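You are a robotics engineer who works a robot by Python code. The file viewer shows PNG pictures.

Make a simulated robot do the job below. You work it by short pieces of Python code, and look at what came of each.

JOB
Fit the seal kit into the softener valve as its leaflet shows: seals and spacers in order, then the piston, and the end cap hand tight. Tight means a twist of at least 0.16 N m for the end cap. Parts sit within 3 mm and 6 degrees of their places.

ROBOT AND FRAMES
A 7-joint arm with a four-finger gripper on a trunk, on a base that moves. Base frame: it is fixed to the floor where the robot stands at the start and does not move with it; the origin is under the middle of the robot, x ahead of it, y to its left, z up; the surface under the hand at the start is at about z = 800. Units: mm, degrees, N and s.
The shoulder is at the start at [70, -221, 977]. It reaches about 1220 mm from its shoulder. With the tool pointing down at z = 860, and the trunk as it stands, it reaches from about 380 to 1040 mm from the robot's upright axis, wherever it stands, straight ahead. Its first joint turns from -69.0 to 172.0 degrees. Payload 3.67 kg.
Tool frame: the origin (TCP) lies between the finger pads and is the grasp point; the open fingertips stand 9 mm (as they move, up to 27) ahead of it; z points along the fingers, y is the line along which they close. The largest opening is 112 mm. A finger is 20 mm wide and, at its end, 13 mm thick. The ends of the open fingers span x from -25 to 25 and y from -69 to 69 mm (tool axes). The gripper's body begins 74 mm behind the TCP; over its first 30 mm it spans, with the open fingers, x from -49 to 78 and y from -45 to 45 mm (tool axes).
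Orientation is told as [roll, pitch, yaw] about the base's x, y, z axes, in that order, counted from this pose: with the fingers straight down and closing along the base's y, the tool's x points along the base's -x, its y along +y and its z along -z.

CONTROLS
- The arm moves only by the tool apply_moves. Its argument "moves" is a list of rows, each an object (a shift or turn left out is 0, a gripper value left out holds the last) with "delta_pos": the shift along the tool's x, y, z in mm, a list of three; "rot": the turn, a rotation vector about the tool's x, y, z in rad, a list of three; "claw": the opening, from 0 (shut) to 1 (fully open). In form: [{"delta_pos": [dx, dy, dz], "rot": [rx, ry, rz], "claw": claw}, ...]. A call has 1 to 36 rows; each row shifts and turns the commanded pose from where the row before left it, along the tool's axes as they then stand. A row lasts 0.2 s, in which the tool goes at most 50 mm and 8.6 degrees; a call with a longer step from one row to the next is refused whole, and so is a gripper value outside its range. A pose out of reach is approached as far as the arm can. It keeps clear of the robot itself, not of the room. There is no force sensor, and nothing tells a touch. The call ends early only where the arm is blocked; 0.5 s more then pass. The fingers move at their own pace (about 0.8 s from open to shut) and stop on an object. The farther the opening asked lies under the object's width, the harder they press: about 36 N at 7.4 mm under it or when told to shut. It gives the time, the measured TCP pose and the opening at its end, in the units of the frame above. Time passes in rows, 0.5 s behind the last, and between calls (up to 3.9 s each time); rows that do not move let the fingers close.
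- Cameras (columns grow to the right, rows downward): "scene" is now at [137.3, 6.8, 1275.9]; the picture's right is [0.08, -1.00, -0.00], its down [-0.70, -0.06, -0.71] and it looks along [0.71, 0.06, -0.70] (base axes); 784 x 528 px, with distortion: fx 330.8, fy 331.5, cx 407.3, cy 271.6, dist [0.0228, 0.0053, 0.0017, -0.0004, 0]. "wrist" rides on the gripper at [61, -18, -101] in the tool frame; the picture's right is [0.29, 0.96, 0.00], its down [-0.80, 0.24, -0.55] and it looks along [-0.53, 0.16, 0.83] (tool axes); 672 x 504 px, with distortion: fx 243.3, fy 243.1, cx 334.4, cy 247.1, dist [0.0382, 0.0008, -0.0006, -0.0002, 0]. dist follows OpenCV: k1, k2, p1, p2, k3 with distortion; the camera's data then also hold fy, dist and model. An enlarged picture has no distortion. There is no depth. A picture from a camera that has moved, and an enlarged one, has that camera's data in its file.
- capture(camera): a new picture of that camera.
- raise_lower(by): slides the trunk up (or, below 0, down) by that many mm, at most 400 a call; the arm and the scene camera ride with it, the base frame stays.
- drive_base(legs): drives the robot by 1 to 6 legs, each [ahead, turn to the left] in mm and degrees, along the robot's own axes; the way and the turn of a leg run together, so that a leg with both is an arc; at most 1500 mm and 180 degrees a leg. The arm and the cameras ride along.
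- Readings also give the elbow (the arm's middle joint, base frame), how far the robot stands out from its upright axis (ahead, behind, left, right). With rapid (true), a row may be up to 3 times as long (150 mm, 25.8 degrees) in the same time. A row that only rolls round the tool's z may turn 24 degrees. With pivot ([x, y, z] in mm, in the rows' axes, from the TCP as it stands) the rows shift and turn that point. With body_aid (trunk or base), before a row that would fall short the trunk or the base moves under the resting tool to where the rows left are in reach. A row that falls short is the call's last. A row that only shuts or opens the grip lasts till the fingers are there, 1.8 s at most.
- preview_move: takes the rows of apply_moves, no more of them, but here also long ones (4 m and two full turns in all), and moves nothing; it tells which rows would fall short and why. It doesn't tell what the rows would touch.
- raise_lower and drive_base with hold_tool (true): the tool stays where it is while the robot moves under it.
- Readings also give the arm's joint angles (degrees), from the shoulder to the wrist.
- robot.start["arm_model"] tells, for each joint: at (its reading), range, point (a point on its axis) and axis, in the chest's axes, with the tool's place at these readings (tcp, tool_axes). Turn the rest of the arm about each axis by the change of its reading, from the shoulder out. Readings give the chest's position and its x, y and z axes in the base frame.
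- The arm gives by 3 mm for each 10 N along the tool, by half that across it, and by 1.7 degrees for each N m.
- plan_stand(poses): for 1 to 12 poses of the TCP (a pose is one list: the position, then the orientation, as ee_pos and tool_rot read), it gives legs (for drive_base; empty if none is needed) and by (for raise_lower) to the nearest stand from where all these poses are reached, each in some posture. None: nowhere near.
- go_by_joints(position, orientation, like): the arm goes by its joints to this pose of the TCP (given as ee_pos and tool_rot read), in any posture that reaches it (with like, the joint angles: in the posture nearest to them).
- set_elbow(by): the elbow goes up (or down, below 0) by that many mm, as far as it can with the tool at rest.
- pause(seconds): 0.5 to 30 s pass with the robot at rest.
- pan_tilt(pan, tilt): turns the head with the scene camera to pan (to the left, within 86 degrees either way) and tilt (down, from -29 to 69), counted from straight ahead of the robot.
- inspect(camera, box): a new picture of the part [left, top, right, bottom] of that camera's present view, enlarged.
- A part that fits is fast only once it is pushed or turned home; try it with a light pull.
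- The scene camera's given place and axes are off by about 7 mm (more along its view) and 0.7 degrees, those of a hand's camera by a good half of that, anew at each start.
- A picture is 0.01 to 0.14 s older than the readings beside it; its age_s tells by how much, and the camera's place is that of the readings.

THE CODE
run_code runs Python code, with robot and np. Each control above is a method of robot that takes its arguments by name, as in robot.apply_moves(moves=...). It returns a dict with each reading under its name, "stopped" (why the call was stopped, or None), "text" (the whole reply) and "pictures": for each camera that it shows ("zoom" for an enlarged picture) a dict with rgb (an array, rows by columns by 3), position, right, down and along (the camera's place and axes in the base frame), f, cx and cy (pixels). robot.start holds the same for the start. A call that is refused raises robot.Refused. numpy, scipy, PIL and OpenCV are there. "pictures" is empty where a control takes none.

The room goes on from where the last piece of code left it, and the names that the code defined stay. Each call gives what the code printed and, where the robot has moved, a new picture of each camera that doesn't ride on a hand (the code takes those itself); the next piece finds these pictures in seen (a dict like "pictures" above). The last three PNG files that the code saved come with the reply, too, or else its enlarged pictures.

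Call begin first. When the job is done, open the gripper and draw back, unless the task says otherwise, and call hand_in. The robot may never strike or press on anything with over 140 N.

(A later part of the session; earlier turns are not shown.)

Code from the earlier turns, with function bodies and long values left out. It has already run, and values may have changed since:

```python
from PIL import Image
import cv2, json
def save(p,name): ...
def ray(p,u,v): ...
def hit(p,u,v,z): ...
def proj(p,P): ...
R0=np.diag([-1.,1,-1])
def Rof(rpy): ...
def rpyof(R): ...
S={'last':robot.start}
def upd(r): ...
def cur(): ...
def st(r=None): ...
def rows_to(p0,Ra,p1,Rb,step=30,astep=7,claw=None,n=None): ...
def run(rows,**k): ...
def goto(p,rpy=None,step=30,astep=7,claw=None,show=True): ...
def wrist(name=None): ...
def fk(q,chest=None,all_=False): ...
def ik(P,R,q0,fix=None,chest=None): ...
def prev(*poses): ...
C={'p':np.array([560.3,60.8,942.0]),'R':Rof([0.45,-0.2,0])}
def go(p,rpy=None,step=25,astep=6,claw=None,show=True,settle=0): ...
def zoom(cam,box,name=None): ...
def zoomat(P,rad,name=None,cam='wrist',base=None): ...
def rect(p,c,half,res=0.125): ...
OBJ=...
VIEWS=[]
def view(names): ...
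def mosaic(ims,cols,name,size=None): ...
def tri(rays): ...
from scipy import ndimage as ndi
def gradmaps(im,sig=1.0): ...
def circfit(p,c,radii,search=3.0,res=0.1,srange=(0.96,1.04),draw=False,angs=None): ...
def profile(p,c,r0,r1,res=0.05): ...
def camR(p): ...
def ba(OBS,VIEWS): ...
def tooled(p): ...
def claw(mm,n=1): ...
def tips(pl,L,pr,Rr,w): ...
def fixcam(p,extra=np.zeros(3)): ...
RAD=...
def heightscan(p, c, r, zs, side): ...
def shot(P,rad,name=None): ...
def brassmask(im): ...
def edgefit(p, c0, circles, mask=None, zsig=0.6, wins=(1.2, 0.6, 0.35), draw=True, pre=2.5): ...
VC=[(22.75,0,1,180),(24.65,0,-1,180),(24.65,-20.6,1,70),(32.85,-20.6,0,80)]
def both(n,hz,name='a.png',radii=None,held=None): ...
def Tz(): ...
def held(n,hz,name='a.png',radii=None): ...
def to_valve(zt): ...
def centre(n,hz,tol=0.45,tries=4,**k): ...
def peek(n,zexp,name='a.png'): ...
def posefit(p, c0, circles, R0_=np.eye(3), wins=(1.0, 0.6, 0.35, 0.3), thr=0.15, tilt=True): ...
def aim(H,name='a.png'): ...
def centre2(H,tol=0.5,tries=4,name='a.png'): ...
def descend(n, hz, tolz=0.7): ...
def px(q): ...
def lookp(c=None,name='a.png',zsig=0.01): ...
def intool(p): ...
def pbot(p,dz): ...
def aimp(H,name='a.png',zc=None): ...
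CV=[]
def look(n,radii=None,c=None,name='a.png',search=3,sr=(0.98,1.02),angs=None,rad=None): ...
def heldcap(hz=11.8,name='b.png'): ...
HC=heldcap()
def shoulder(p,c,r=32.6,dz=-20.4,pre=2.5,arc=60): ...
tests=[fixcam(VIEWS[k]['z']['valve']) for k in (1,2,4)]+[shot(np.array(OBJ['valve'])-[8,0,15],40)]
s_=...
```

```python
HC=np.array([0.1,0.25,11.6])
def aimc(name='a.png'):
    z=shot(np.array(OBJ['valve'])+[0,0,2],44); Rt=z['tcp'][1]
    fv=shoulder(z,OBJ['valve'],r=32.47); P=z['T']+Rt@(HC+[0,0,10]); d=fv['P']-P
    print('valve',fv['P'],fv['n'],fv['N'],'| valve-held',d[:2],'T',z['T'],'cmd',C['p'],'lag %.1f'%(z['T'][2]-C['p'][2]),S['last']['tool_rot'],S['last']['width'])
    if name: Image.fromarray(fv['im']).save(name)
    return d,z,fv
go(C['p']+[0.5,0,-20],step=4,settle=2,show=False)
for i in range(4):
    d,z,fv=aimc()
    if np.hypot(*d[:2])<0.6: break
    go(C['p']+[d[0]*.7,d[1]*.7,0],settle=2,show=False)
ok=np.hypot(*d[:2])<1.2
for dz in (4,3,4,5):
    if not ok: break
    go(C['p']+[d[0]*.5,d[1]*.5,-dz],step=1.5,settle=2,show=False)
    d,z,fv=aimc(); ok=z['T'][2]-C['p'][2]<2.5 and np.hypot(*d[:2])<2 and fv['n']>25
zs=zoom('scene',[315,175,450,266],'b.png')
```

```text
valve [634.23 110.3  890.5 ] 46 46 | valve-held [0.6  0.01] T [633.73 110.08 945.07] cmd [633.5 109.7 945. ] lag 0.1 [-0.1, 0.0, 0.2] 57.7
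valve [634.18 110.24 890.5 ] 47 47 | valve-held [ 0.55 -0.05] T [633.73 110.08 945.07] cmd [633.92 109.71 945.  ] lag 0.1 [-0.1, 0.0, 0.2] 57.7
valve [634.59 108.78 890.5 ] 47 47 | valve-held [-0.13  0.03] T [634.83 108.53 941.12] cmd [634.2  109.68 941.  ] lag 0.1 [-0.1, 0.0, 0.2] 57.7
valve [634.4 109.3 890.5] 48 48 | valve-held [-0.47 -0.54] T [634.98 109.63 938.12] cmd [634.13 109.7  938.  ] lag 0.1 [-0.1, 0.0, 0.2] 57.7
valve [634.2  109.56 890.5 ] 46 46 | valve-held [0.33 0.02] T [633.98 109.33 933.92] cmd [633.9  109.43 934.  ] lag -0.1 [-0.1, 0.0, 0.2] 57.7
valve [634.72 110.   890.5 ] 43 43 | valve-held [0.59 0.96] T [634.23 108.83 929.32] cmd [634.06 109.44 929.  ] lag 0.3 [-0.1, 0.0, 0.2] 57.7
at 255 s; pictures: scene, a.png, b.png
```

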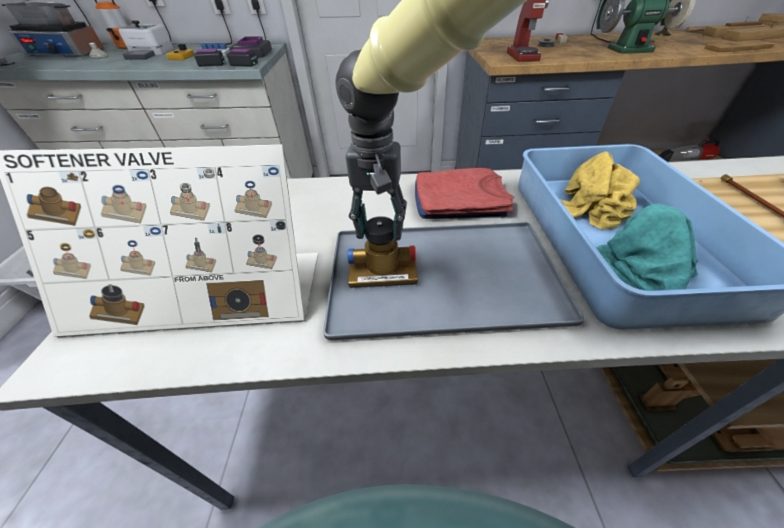

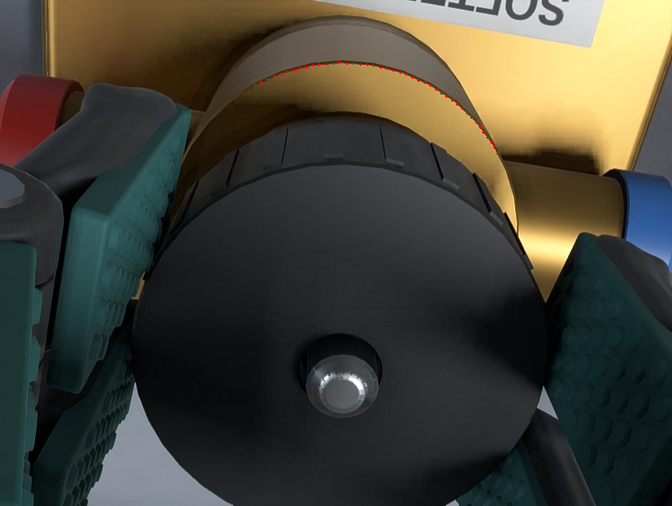

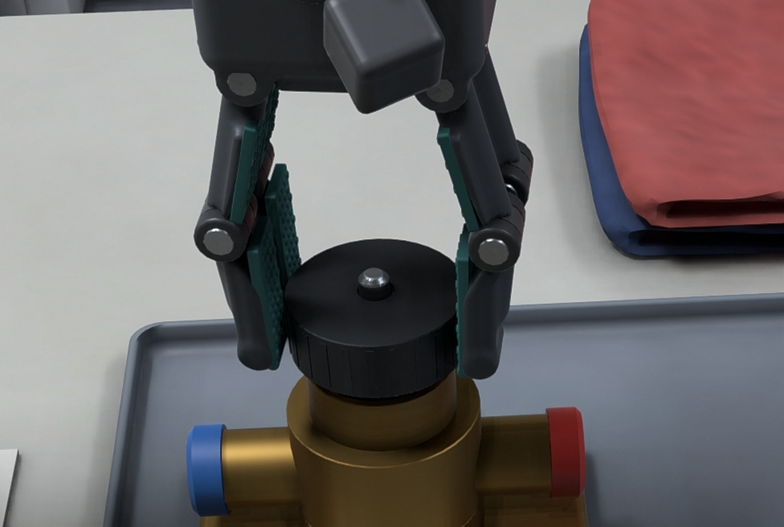

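```python
for dz in (4,3,3,3,3,2,2,2,2):
    go(C['p']+[d[0]*.5,d[1]*.5,-dz],step=1.5,settle=2,show=False)
    d,z,fv=aimc()
    if not(z['T'][2]-C['p'][2]<2.0 and np.hypot(*d[:2])<2 and fv['n']>20): break
zs=zoom('scene',[315,190,450,281],'b.png'); HC2=heldcap(name=None)
```

```text
valve [634.1  109.27 890.5 ] 47 47 | valve-held [-1.07  0.18] T [635.28 108.88 924.52] cmd [634.36 109.92 925.  ] lag -0.5 [-0.1, 0.0, 0.2] 57.7
valve [634.95 109.73 890.5 ] 46 46 | valve-held [-0.03 -0.21] T [635.08 109.73 922.42] cmd [633.82 110.01 922.  ] lag 0.4 [-0.1, 0.0, 0.2] 57.7
valve [634.36 109.56 890.5 ] 44 44 | valve-held [-0.32  0.6 ] T [634.78 108.72 919.18] cmd [633.81 109.9  919.  ] lag 0.2 [0.0, 0.0, 0.2] 57.7
valve [634.1  109.08 890.5 ] 46 46 | valve-held [0.4  0.11] T [633.76 108.72 918.59] cmd [633.65 110.2  916.  ] lag 2.6 [0.0, -0.1, 0.2] 57.7
cap in tool [ 0.38  0.17 11.56] [ 0.26  0.22 11.8 ] s 1.0022 sc 3.45 w 57.7
at 260 s; pictures: scene, a.png, b.png
```

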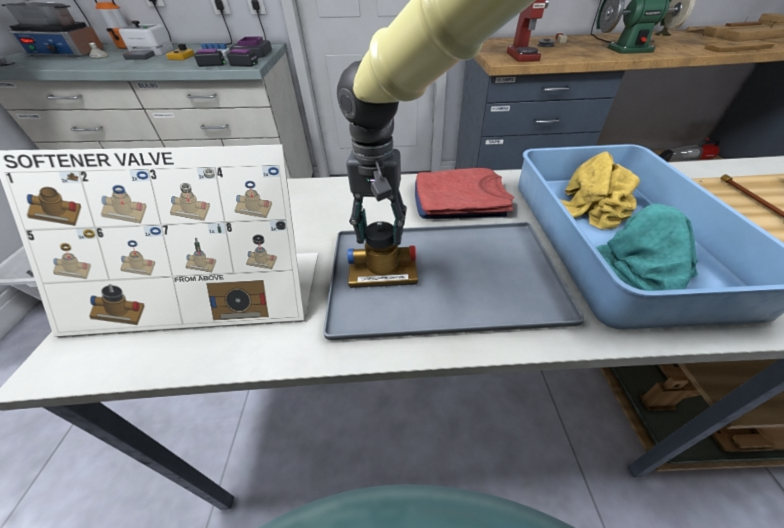

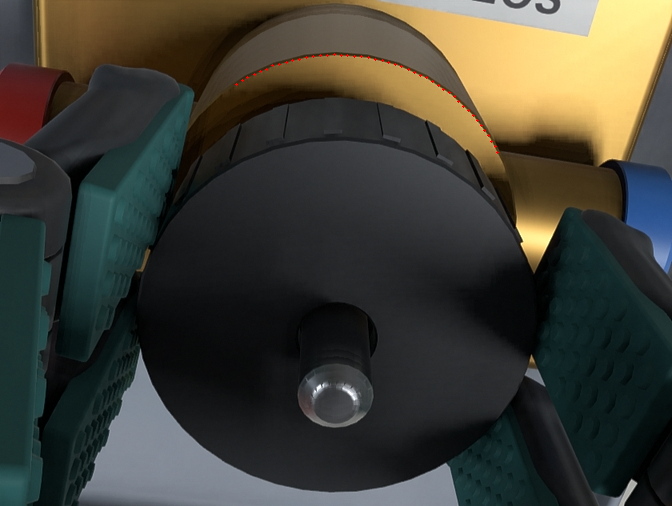

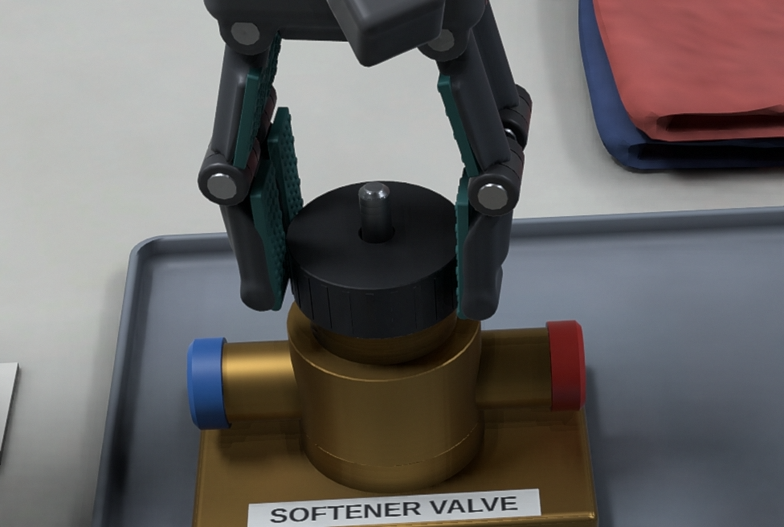

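```python
def valve_img():
    p=zoom('scene',[325,225,455,312]); return p,cv2.cvtColor(rect(p,[585,96,819],70,0.25),cv2.COLOR_RGB2GRAY).astype(np.float32)
pref,VREF=valve_img()
VM=np.zeros_like(VREF,np.uint8); VM[190:400,40:520]=1
def valve_turn():
    p,im=valve_img(); M=np.eye(2,3,dtype=np.float32)
    try: cc,M=cv2.findTransformECC(VREF,im,M,cv2.MOTION_EUCLIDEAN,(3,100,1e-6),VM,5)
    except cv2.error: return None,None,p
    return round(float(-np.degrees(np.arctan2(M[1,0],M[0,0]))),2),round(cc,3),p
def ribs():
    T,Rt=cur(); z=shot(T+Rt@[10,0,20],30); q=intool(z)
    A=np.radians(np.arange(150,245,0.1)); zs=-np.arange(13,26,0.25)
    P=np.stack([-0.1+30*np.cos(A)[None]+0*zs[:,None],0.25+30*np.sin(A)[None]+0*zs[:,None],zs[:,None]+0*A[None]],-1)
    uv=proj(q,P.reshape(-1,3)).astype(np.float32).reshape(len(zs),len(A),2)
    im=cv2.remap(z['rgb'],uv[...,0],uv[...,1],cv2.INTER_LINEAR)
    return cv2.resize((255*np.clip(im/110.,0,1)**0.7).astype(np.uint8),None,fx=1,fy=1.5)
YAW=0.0; LOG=[]; STR=[ribs()]
def turn(by,dz=0.0,corr=(0,0),astep=5):
    global YAW
    YAW+=by; r=go(C['p']+[corr[0],corr[1],dz],[0,0,YAW],astep=astep,settle=2,show=False)
    d,z,fv=aimc(); vt,cc,p=valve_turn(); STR.append(ribs()); print('   yaw cmd',YAW,'valve turned',vt,cc)
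    LOG.append((YAW,z['T'][2])); return d,z,fv,vt,p
for i in range(3):
    d,z,fv,vt,p=turn(-20)
    if vt is None or abs(vt)>2: break
save(p,'b.png'); mosaic(STR,1,'c.png')
```

```text
valve [634.77 109.21 890.5 ] 55 55 | valve-held [0.15 0.34] T [634.54 108.68 917.78] cmd [633.65 110.2  916.  ] lag 1.8 [-0.1, -0.3, -20.0] 57.7
   yaw cmd -20.0 valve turned -0.02 0.997
valve [634.52 109.45 890.5 ] 55 55 | valve-held [-0.22  0.11] T [634.52 109.15 917.51] cmd [633.65 110.2  916.  ] lag 1.5 [0.1, -0.4, -40.1] 57.7
   yaw cmd -40.0 valve turned -0.04 0.988
valve [635.57 109.56 890.5 ] 52 52 | valve-held [ 0.28 -0.23] T [635.02 109.61 918.07] cmd [633.65 110.2  916.  ] lag 2.1 [0.2, -0.2, -60.0] 57.7
   yaw cmd -60.0 valve turned -0.04 0.981
at 264 s; pictures: scene, a.png, b.png, c.png
```

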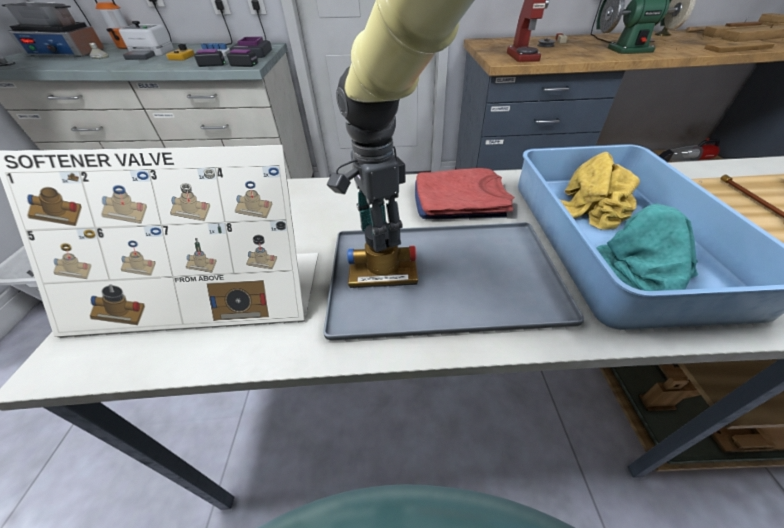

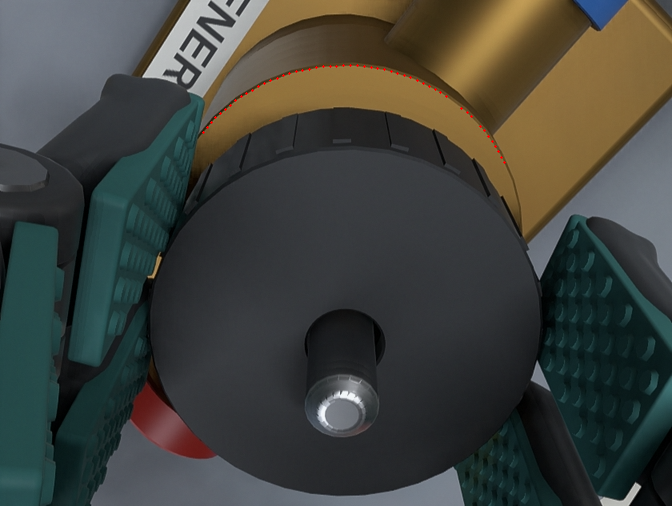

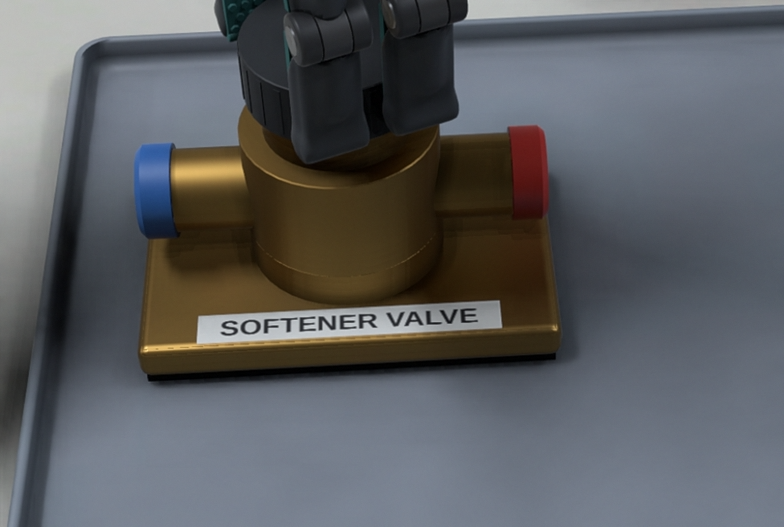

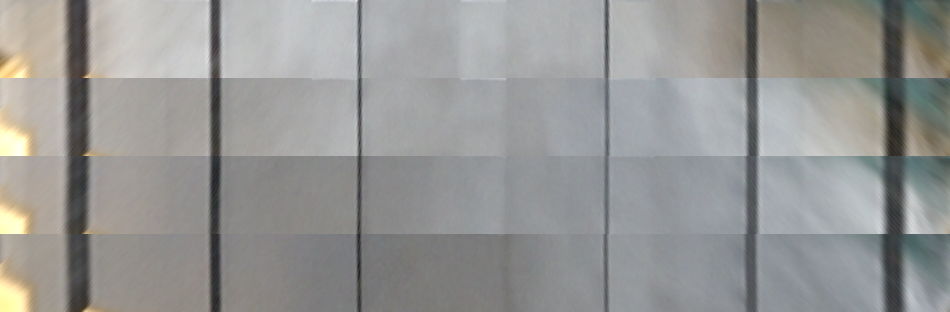

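```python
def capheight(name=None):
    # with the fingers open: the cap's top face against the valve's shoulder, in one wrist picture
    z=shot(np.array(OBJ['valve'])+[0,0,4],44); fv=shoulder(z,OBJ['valve'],r=32.47)
    c=fv['P'].copy(); best=None
    for h in np.arange(3,19,1.5):
        f=circfit(z,c+[0,0,h],[29.25],search=0.5,srange=(1,1),res=0.15)
        if best is None or f['score']>best[0]['score']: best=(f,h)
    f=best[0]; o=z['position']; d=f['c']-o; t=((c[:2]-o[:2])@d[:2])/(d[:2]@d[:2])
    print('cap top over rim: by size %.2f, by axis %.2f'%(f['P'][2]-c[2],(o+d*t)[2]-c[2]))
    return (o+d*t)[2]-c[2]
def scenegap(name=None):
    p=zoom('scene',[315,190,450,281],name); return p
TOTAL=60
print(claw(76)); go(C['p']+[0,0,2.0],settle=0,show=False)
YAW=0; go(C['p'],[0,0,YAW],astep=8,settle=2); capheight(); G=[scenegap('b.png')]
t=prev((C['p'],[0,0,120]),(C['p'],[0,0,0]),(C['p'],[0,0,-60]))
print(S['last']['text'])
```

```text
75.7
t 266.9 pos [633.6, 108.8, 919.1] rot [0.2, -0.2, 0.2] w 75.7 stop None q [146.8, 1.2, 41.5, 104.3, -28.0, -53.4, 53.5]
cap top over rim: by size 16.42, by axis 16.38
10 every row is in reach
time: 266.9
ee_pos: [633.6, 108.8, 919.1]
tool_rot: [0.2, -0.2, 0.2]
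width: 75.7
joint angles: [146.8, 1.2, 41.5, 104.3, -28.0, -53.4, 53.5]
elbow: [377.5, -207.9, 1397.8]
joints allow a turn about the tool's z of: [90.0, -250.0]
trunk travel left (down, up): [-425.0, 415.0]
robot x, y, heading: [-1.3, -0.1, -0.1]
stands out: [700.0, 280.0, 300.0, 305.0]
chest position: [-0.1, -1.3, 977.8]
chest axes: [[1.0, 0.0, 0.0], [0.0, 1.0, 0.0], [0.0, 0.0, 1.0]]
head pan, tilt: [4.7, 44.5]
at 267 s; pictures: scene, b.png
```

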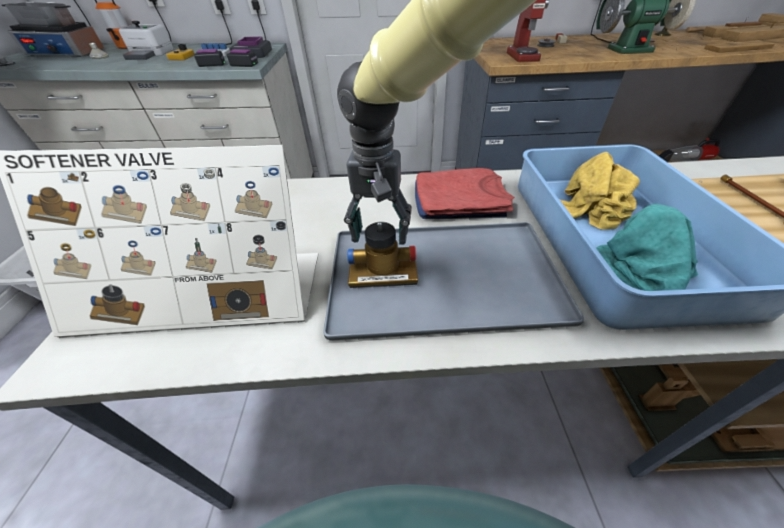

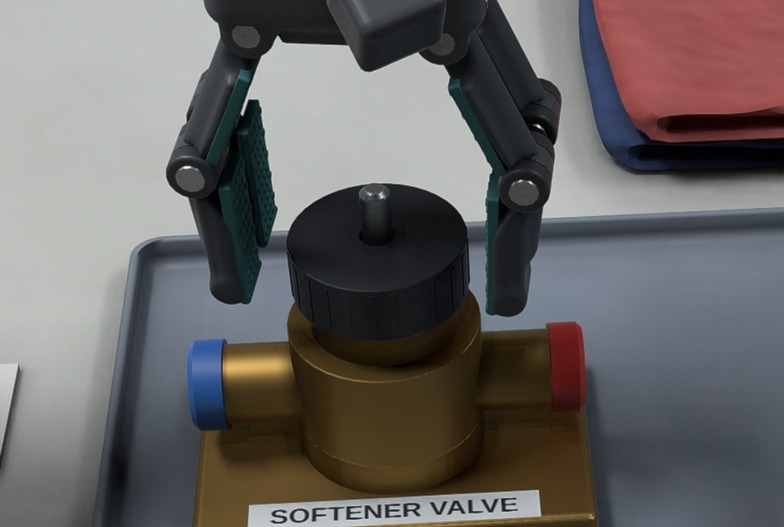

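```python
def ribshift(a,b):
    f=lambda im:(lambda g:g-ndi.gaussian_filter1d(g,15))(np.log(im.astype(float).mean((0,2))+10))[120:830]
    x,y=f(a),f(b); sh=np.arange(-75,76); cc=[np.dot(x[80:-80],y[80+s:len(y)-80+s]) for s in sh]
    return float(sh[int(np.argmax(cc))])*0.1
def regrip(yaw,ztcp,w=54.5):
    global YAW,STR
    YAW=yaw; go([C['p'][0],C['p'][1],ztcp],[0,0,YAW],astep=8,settle=2,show=False)
    for i in range(3):
        d,z,fv=aimc()
        if np.hypot(*d[:2])<0.8: break
        go(C['p']+[d[0]*.7,d[1]*.7,0],settle=2,show=False)
    claw(65); print('grip',claw(w)); STR=[ribs()]
    return aimc()
def stroke(n,by=25,press=1.3):
    global TOTAL,d,z,p
    for i in range(n):
        lag=z['T'][2]-C['p'][2]
        d,z,fv,vt,p=turn(-by,dz=float(np.clip(lag-press,-1.0,0.5))*0.6-0.25,corr=np.clip(d[:2]*0.3,-.4,.4))
        sl=ribshift(STR[-2],STR[-1]); TOTAL+=by; print('   slip',sl,'hand total',TOTAL)
        if vt is None or abs(vt)>1.5 or abs(sl)>1.0: print('stop'); return False
    return True
d,z,fv=regrip(90,917.5)
free=stroke(6)
save(p,'b.png'); mosaic(STR,1,'c.png')
```

```text
valve [633.85 107.89 890.5 ] 33 35 | valve-held [ 0.46 -0.99] T [633.64 109.02 918.78] cmd [633.65 110.2  917.5 ] lag 1.3 [0.0, 0.1, 90.0] 75.7
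valve [634.25 108.65 890.5 ] 36 37 | valve-held [-0.39  0.7 ] T [634.89 108.09 919.58] cmd [633.97 109.51 917.5 ] lag 2.1 [0.0, 0.1, 89.9] 75.7
grip 57.8
valve [634.23 108.69 890.5 ] 28 28 | valve-held [-0.29  1.07] T [634.73 107.75 919.31] cmd [633.97 109.51 917.5 ] lag 1.8 [-0.1, 0.1, 89.8] 57.8
valve [634.21 109.14 890.5 ] 26 26 | valve-held [0.63 0.7 ] T [633.88 108.49 918.48] cmd [633.88 109.83 917.55] lag 0.9 [0.0, 0.2, 65.0] 57.8
   yaw cmd 65 valve turned -0.04 0.981
   slip 0.0 hand total 85
valve [634.87 107.99 890.5 ] 23 24 | valve-held [ 0.61 -0.43] T [634.55 108.29 917.65] cmd [634.07 110.04 917.08] lag 0.6 [0.1, 0.1, 40.1] 57.3
   yaw cmd 40 valve turned -0.04 0.988
   slip -0.7000000000000001 hand total 110
valve [635.41 109.42 890.5 ] 38 39 | valve-held [0.8  0.36] T [634.82 108.82 918.25] cmd [634.25 109.91 916.39] lag 1.9 [0.1, 0.1, 15.2] 57.3
   yaw cmd 15 valve turned -0.01 0.998
   slip -0.2 hand total 135
valve [634.65 109.24 890.5 ] 51 51 | valve-held [ 0.58 -0.08] T [634.17 109.05 917.43] cmd [634.49 110.02 916.44] lag 1.0 [0.0, 0.1, -10.1] 57.3
   yaw cmd -10 valve turned -0.04 0.999
   slip 0.0 hand total 160
valve [634.98 109.93 890.5 ] 55 55 | valve-held [ 0.39 -0.15] T [634.55 109.8  916.78] cmd [634.67 109.99 916.  ] lag 0.8 [0.0, 0.1, -35.1] 57.3
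   yaw cmd -35 valve turned -0.05 0.992
   slip -0.1 hand total 185
valve [634.69 109.51 890.5 ] 47 47 | valve-held [ 0.27 -0.31] T [634.24 109.56 916.5 ] cmd [634.78 109.95 915.44] lag 1.1 [0.1, 0.1, -60.2] 57.3
   yaw cmd -60 valve turned -0.05 0.982
   slip -0.1 hand total 210
at 281 s; pictures: scene, a.png, b.png, c.png
```

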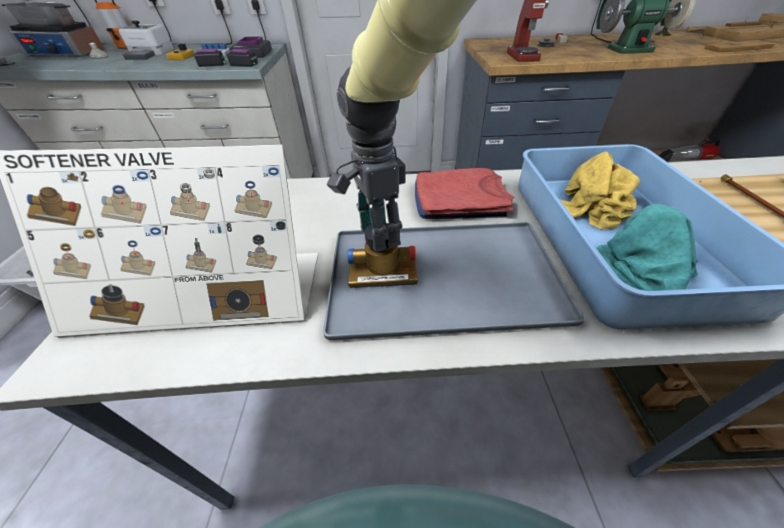

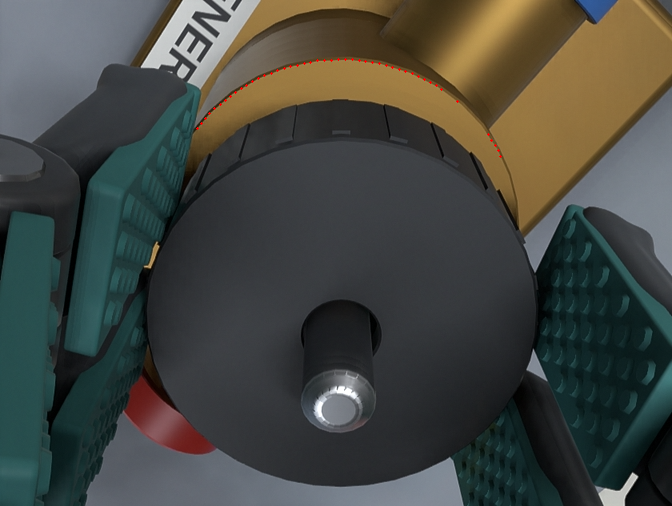

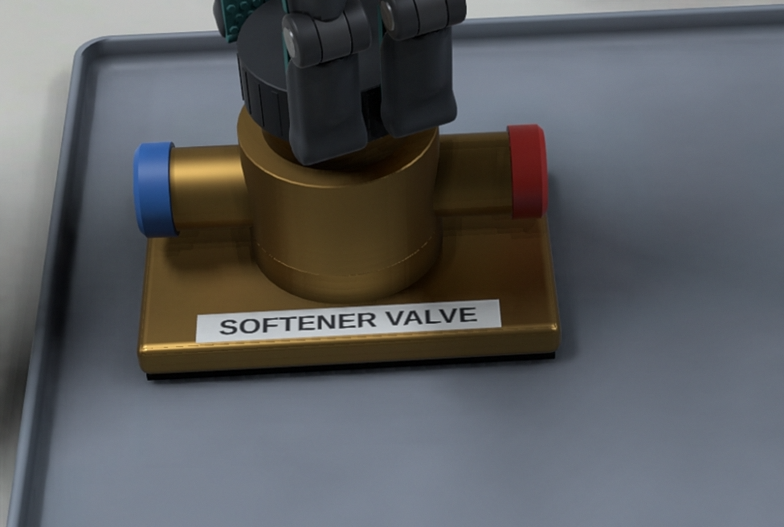

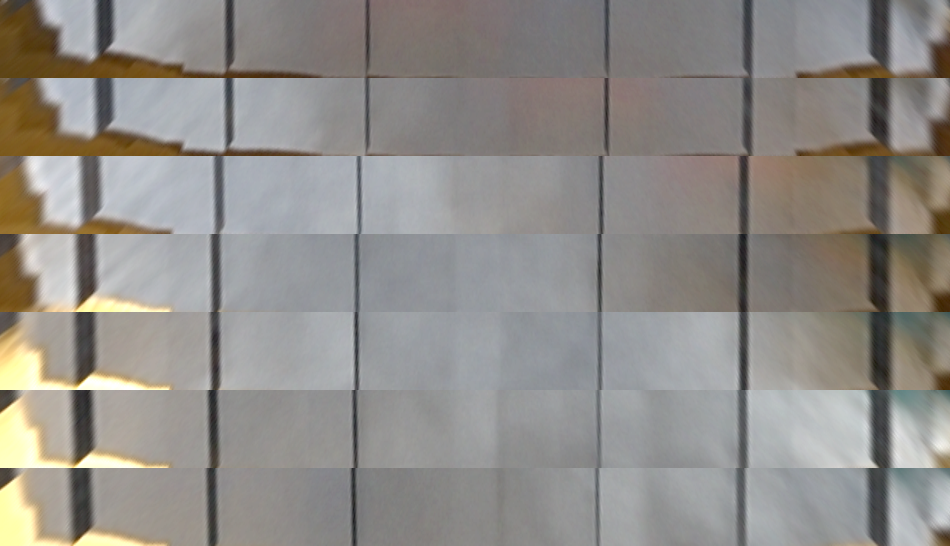

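```python
def letgo():
    global YAW
    print('open',claw(76)); YAW=0; go([633.8,109.8,C['p'][2]+1.0],[0,0,YAW],astep=8,settle=2,show=False)
    return capheight()
h=letgo(); G.append(scenegap())
d,z,fv=regrip(65,890.5+h+11.6-1.2)
free=stroke(5)
save(p,'b.png'); mosaic(STR,1,'c.png')
```

```text
open 76.0
cap top over rim: by size 14.09, by axis 14.51
valve [634.92 109.02 890.5 ] 34 35 | valve-held [2.56 0.04] T [632.53 109.02 915.49] cmd [633.8  109.8  915.41] lag 0.1 [-0.3, 0.0, 65.3] 76.0
valve [635.17 108.53 890.5 ] 30 31 | valve-held [-1.2  -0.28] T [636.56 108.83 914.9 ] cmd [635.59 109.83 915.41] lag -0.5 [-0.2, 0.0, 65.0] 76.0
valve [634.85 108.08 890.5 ] 34 34 | valve-held [-0.18  0.42] T [635.19 107.69 916.89] cmd [634.76 109.64 915.41] lag 1.5 [-0.3, 0.0, 65.0] 76.0
grip 57.4
valve [634.46 108.62 890.5 ] 26 26 | valve-held [0.51 0.45] T [634.18 108.17 916.32] cmd [634.76 109.64 915.41] lag 0.9 [-0.1, 0.0, 65.0] 57.4
valve [634.73 108.53 890.5 ] 28 29 | valve-held [ 1.  -0.4] T [633.97 108.8  915.88] cmd [634.91 109.77 914.92] lag 1.0 [0.0, 0.0, 40.0] 57.3
   yaw cmd 40 valve turned -0.05 0.989
   slip 0.9 hand total 235
valve [634.98 109.4  890.5 ] 39 39 | valve-held [ 0.62 -0.08] T [634.54 109.19 915.77] cmd [635.21 109.65 914.47] lag 1.3 [0.2, 0.0, 15.0] 57.3
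   yaw cmd 15 valve turned -0.03 0.998
   slip 0.0 hand total 260
valve [634.71 110.18 890.5 ] 51 51 | valve-held [0.53 0.1 ] T [634.15 109.79 915.51] cmd [635.39 109.63 914.22] lag 1.3 [0.1, -0.2, -10.2] 57.3
   yaw cmd -10 valve turned -0.06 0.998
   slip 0.30000000000000004 hand total 285
valve [635.04 109.72 890.5 ] 54 54 | valve-held [ 0.17 -0.01] T [634.7  109.44 914.87] cmd [635.55 109.66 913.96] lag 0.9 [0.2, -0.2, -35.2] 57.3
   yaw cmd -35 valve turned -0.07 0.99
   slip 0.1 hand total 310
valve [634.39 109.11 890.5 ] 52 52 | valve-held [ 0.23 -0.22] T [633.95 109.04 915.41] cmd [635.6  109.66 913.48] lag 1.9 [0.2, 0.1, -60.1] 57.3
   yaw cmd -60 valve turned -0.08 0.981
   slip 0.1 hand total 335
at 297 s; pictures: scene, a.png, b.png, c.png
```

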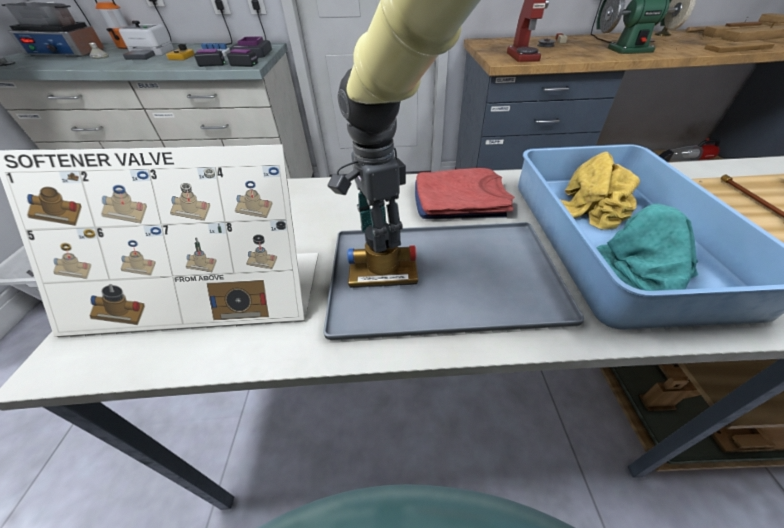

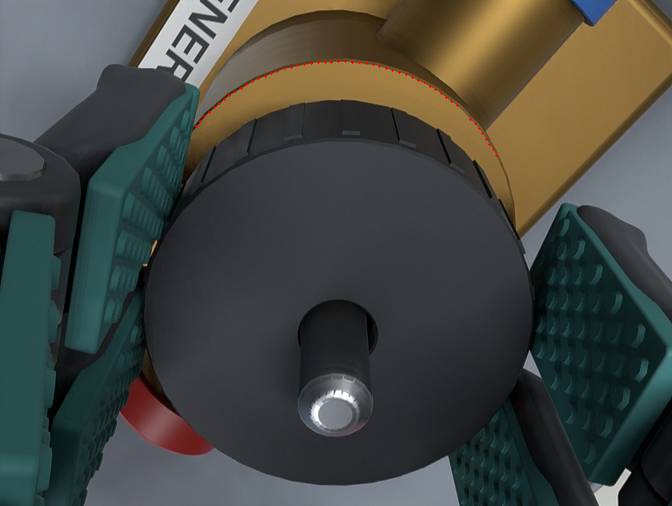

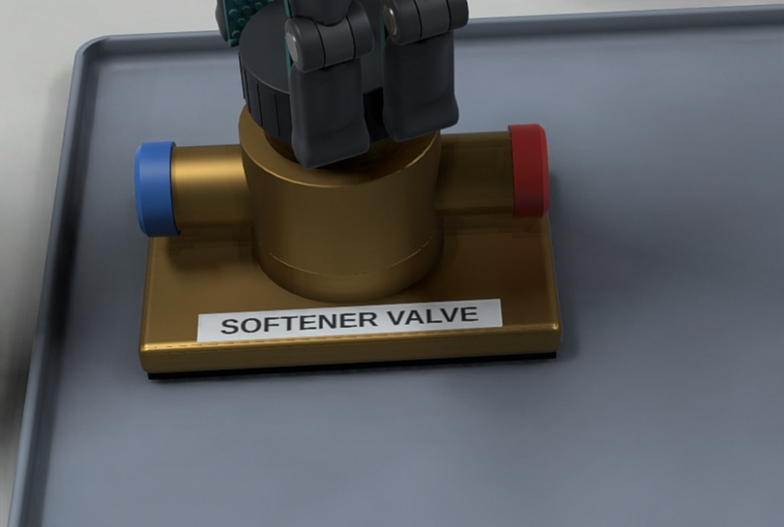

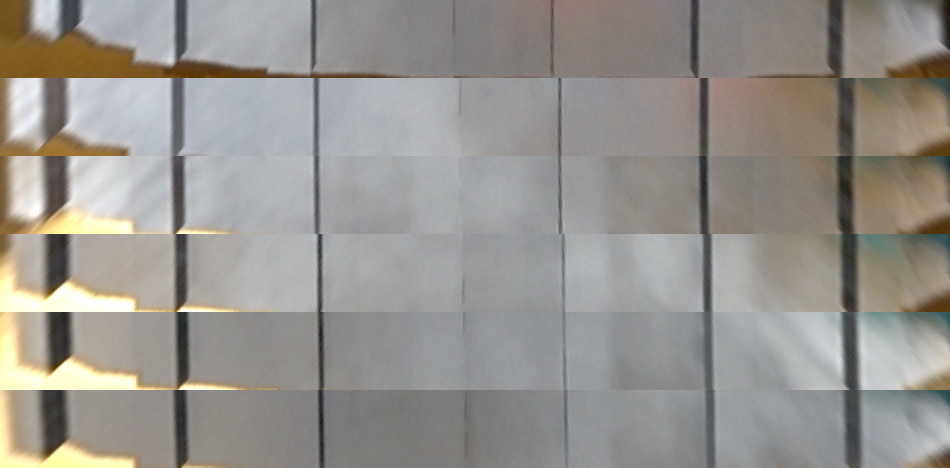

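```python
def letgo():
    global YAW
    print('open',claw(76)); YAW=0; go([634.8,109.6,C['p'][2]+1.0],[0,0,YAW],astep=8,settle=2,show=False)
    return capheight()
h=letgo(); G.append(scenegap())
d,z,fv=regrip(60,890.5+h+11.6-1.2)
free=stroke(6,by=20)
save(p,'b.png'); mosaic(STR,1,'c.png')
```

```text
open 75.6
cap top over rim: by size 12.35, by axis 12.82
valve [634.64 108.33 890.5 ] 35 35 | valve-held [ 1.84 -0.03] T [632.97 108.33 912.55] cmd [634.8  109.6  913.72] lag -1.2 [-0.2, -0.1, 60.0] 75.6
valve [634.78 107.9  890.5 ] 31 31 | valve-held [0.39 0.34] T [634.57 107.53 913.  ] cmd [636.09 109.58 913.72] lag -0.7 [-0.2, -0.1, 60.0] 75.6
grip 58.0
valve [634.61 107.83 890.5 ] 24 25 | valve-held [ 0.4  -0.04] T [634.37 107.8  913.01] cmd [636.09 109.58 913.72] lag -0.7 [-0.2, -0.2, 60.0] 58.0
valve [634.51 108.34 890.5 ] 28 29 | valve-held [ 0.58 -0.37] T [634.06 108.59 913.16] cmd [636.21 109.57 912.87] lag 0.3 [-0.2, -0.2, 39.7] 58.0
   yaw cmd 40 valve turned -0.07 0.988
   slip 0.0 hand total 355
valve [634.86 109.6  890.5 ] 35 36 | valve-held [0.71 0.54] T [634.23 108.91 913.66] cmd [636.39 109.46 912.02] lag 1.6 [-0.2, -0.2, 19.9] 58.0
   yaw cmd 20 valve turned -0.06 0.997
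   slip 0.0 hand total 375
valve [634.94 109.41 890.5 ] 48 48 | valve-held [0.67 0.3 ] T [634.37 108.93 913.2 ] cmd [636.6  109.62 911.97] lag 1.2 [-0.2, 0.0, -0.1] 58.0
   yaw cmd 0 valve turned -0.07 0.998
   slip 0.0 hand total 395
valve [635.06 109.73 890.5 ] 54 55 | valve-held [0.58 0.04] T [634.51 109.49 913.45] cmd [636.8  109.71 911.68] lag 1.8 [-0.2, 0.0, -20.0] 58.0
   yaw cmd -20 valve turned -0.09 0.997
   slip 0.0 hand total 415
valve [634.9  109.25 890.5 ] 55 55 | valve-held [ 0.34 -0.23] T [634.52 109.28 913.2 ] cmd [636.98 109.72 911.71] lag 1.5 [-0.2, 0.0, -39.9] 58.0
   yaw cmd -40 valve turned -0.1 0.986
   slip 0.0 hand total 435
valve [635.49 109.62 890.5 ] 46 46 | valve-held [ 0.88 -0.54] T [634.53 109.87 912.61] cmd [637.08 109.65 911.58] lag 1.0 [-0.1, 0.3, -60.1] 58.0
   yaw cmd -60 valve turned -0.1 0.98
   slip 0.0 hand total 455
at 312 s; pictures: scene, a.png, b.png, c.png
```

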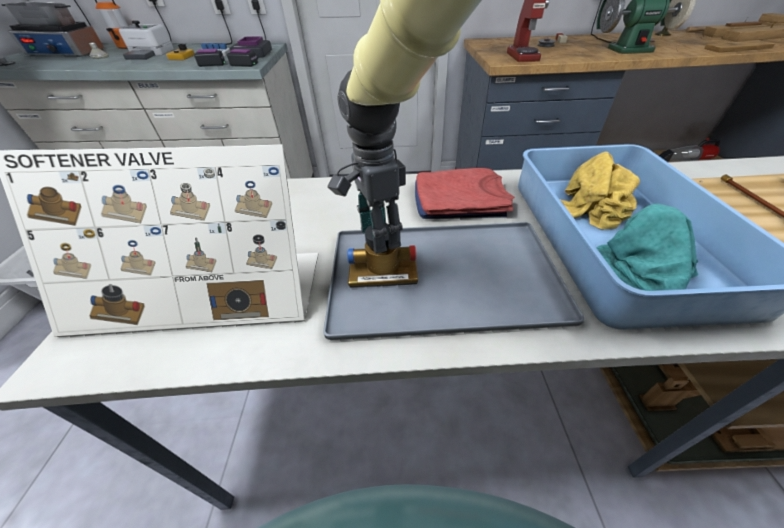

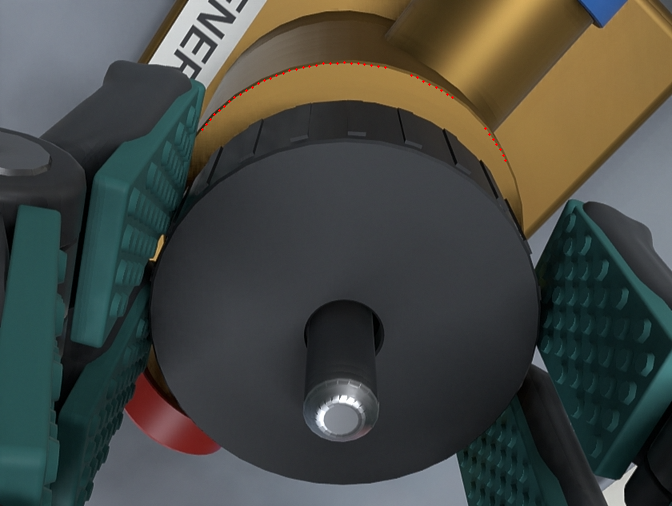

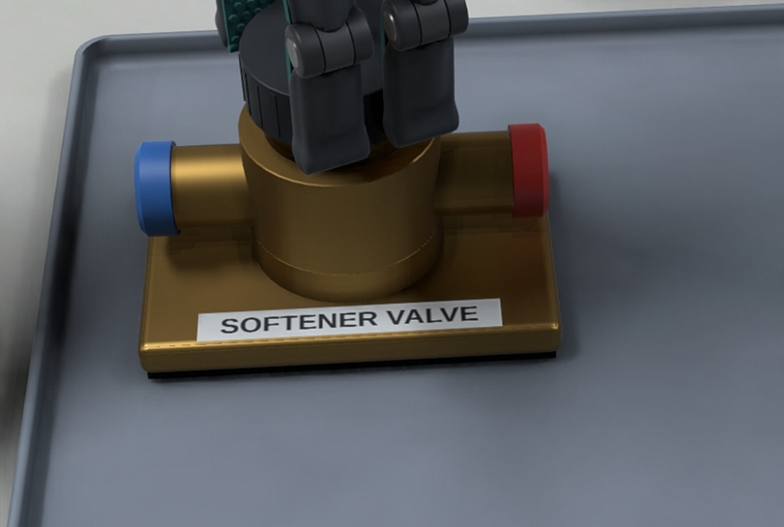

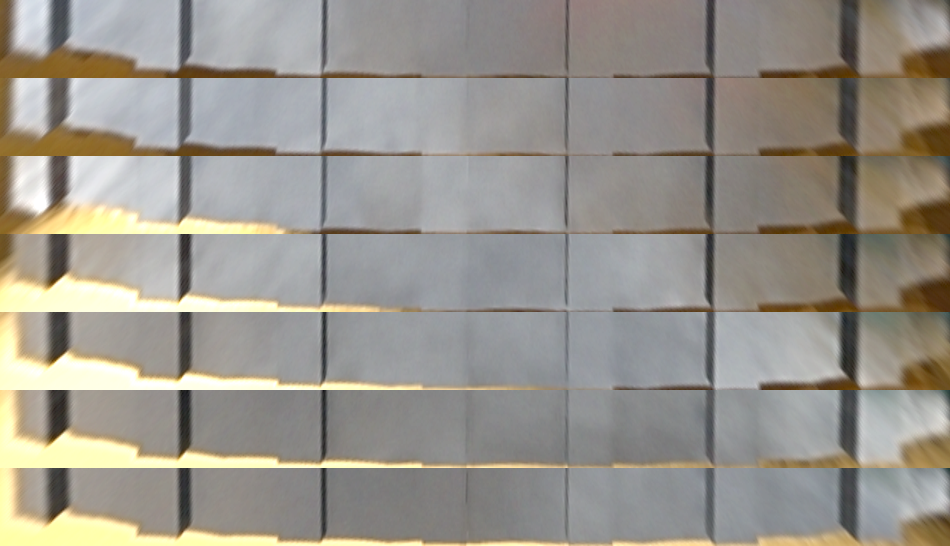

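```python
import io,contextlib
def stroke(n,by=20,press=1.2):
    global TOTAL,d,z,p
    out=[]
    for i in range(n):
        lag=z['T'][2]-C['p'][2]
        with contextlib.redirect_stdout(io.StringIO()) as buf:
            d,z,fv,vt,p=turn(-by,dz=float(np.clip(lag-press,-1.0,0.5))*0.6-0.011*by)
        if '!!!' in buf.getvalue() or 'STOPPED' in buf.getvalue(): print(buf.getvalue()); return False
        sl=ribshift(STR[-2],STR[-1]); TOTAL+=by
        print('  total',TOTAL,'yaw',YAW,S['last']['tool_rot'],'T',z['T'],'lag %.1f'%(z['T'][2]-C['p'][2]),'slip %.1f'%sl,'valve',vt,'w',S['last']['width'])
        if vt is None or abs(vt)>1.5 or abs(sl)>1.5: print('stop'); return False
    return True
def regrip(yaw,ztcp,w=54.5):
    global YAW,STR
    YAW=yaw
    with contextlib.redirect_stdout(io.StringIO()):
        go([635.3,109.6,ztcp],[0,0,YAW],astep=8,settle=2,show=False)
        for i in range(3):
            d,z,fv=aimc()
            if np.hypot(*d[:2])<0.8: break
            go(C['p']+[d[0]*.6,d[1]*.6,0],settle=2,show=False)
    claw(65); print('grip',claw(w)); STR=[ribs()]
    return aimc()
for k in range(3):
    h=letgo(); G.append(scenegap())
    d,z,fv=regrip(60,890.5+h+11.6-0.5)
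    free=stroke(6)
    if not free: break
save(p,'b.png'); mosaic(STR,1,'c.png')
```

```text
open 76.6
cap top over rim: by size 11.24, by axis 11.84
grip 57.2
valve [634.9  108.78 890.5 ] 23 24 | valve-held [ 0.19 -0.24] T [634.92 108.88 912.49] cmd [636.3  109.25 913.44] lag -0.9 [0.0, -0.3, 59.7] 57.2
  total 475 yaw 40 [0.0, -0.1, 40.0] T [633.79 108.86 912.14] lag -0.5 slip 0.1 valve -0.09 w 57.2
  total 495 yaw 20 [0.0, -0.3, 19.7] T [633.72 108.91 912.39] lag 0.6 slip -0.1 valve -0.09 w 57.2
  total 515 yaw 0 [0.0, -0.2, 0.0] T [634.78 109.01 911.84] lag 0.6 slip 0.1 valve -0.09 w 57.2
  total 535 yaw -20 [0.0, -0.1, -20.2] T [635.   109.06 911.94] lag 1.3 slip 0.0 valve -0.11 w 57.2
  total 555 yaw -40 [0.2, 0.2, -39.8] T [634.29 108.51 911.66] lag 1.2 slip 0.0 valve -0.12 w 57.2
  total 575 yaw -60 [0.2, 0.0, -60.1] T [634.95 109.02 911.22] lag 1.0 slip -0.1 valve -0.12 w 57.2
open 75.4
cap top over rim: by size 11.90, by axis 11.85
grip 57.3
valve [635.49 108.63 890.5 ] 24 24 | valve-held [-0.07 -0.32] T [635.84 108.86 913.  ] cmd [636.16 108.88 913.45] lag -0.4 [0.1, -0.1, 60.0] 57.3
  total 595 yaw 40 [0.0, 0.0, 39.9] T [635.72 109.17 912.68] lag 0.1 slip 0.1 valve -0.12 w 57.3
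  total 615 yaw 20 [0.1, -0.3, 20.2] T [635.38 108.87 912.41] lag 0.6 slip 0.2 valve -0.09 w 57.3
  total 635 yaw 0 [0.3, 0.0, -0.2] T [634.74 108.62 911.68] lag 0.5 slip 0.3 valve -0.11 w 57.3
  total 655 yaw -20 [0.1, 0.0, -20.1] T [634.65 109.18 912.1 ] lag 1.5 slip 0.0 valve -0.12 w 57.3
  total 675 yaw -40 [0.2, 0.0, -40.3] T [635.46 108.89 911.72] lag 1.2 slip 0.1 valve -0.14 w 57.3
  total 695 yaw -60 [0.2, 0.0, -60.3] T [635.22 109.74 910.62] lag 0.3 slip 0.1 valve -0.13 w 57.3
open 75.5
cap top over rim: by size 10.13, by axis 9.33
grip 57.9
valve [634.69 108.11 890.5 ] 24 24 | valve-held [-0.29 -0.67] T [635.1  108.73 910.64] cmd [636.71 109.72 910.93] lag -0.3 [-0.3, -0.2, 59.8] 57.9
  total 715 yaw 40 [-0.2, -0.2, 40.3] T [634.83 108.97 910.51] lag 0.4 slip 0.0 valve -0.13 w 57.9
  total 735 yaw 20 [-0.3, 0.0, 19.8] T [635.38 108.37 910.59] lag 1.2 slip 0.0 valve -0.11 w 57.9
  total 755 yaw 0 [-0.3, -0.1, 0.0] T [635.5  108.5  910.09] lag 0.9 slip 0.0 valve -0.12 w 57.9
  total 775 yaw -20 [-0.3, -0.2, -20.0] T [635.5  109.05 910.04] lag 1.3 slip 0.0 valve -0.14 w 57.9
  total 795 yaw -40 [-0.2, -0.2, -39.9] T [635.71 108.51 909.86] lag 1.3 slip 0.0 valve -0.14 w 57.9
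  total 815 yaw -60 [-0.1, -0.1, -60.2] T [635.92 108.27 909.57] lag 1.2 slip 0.0 valve -0.15 w 57.9
at 358 s; pictures: scene, a.png, b.png, c.png
```

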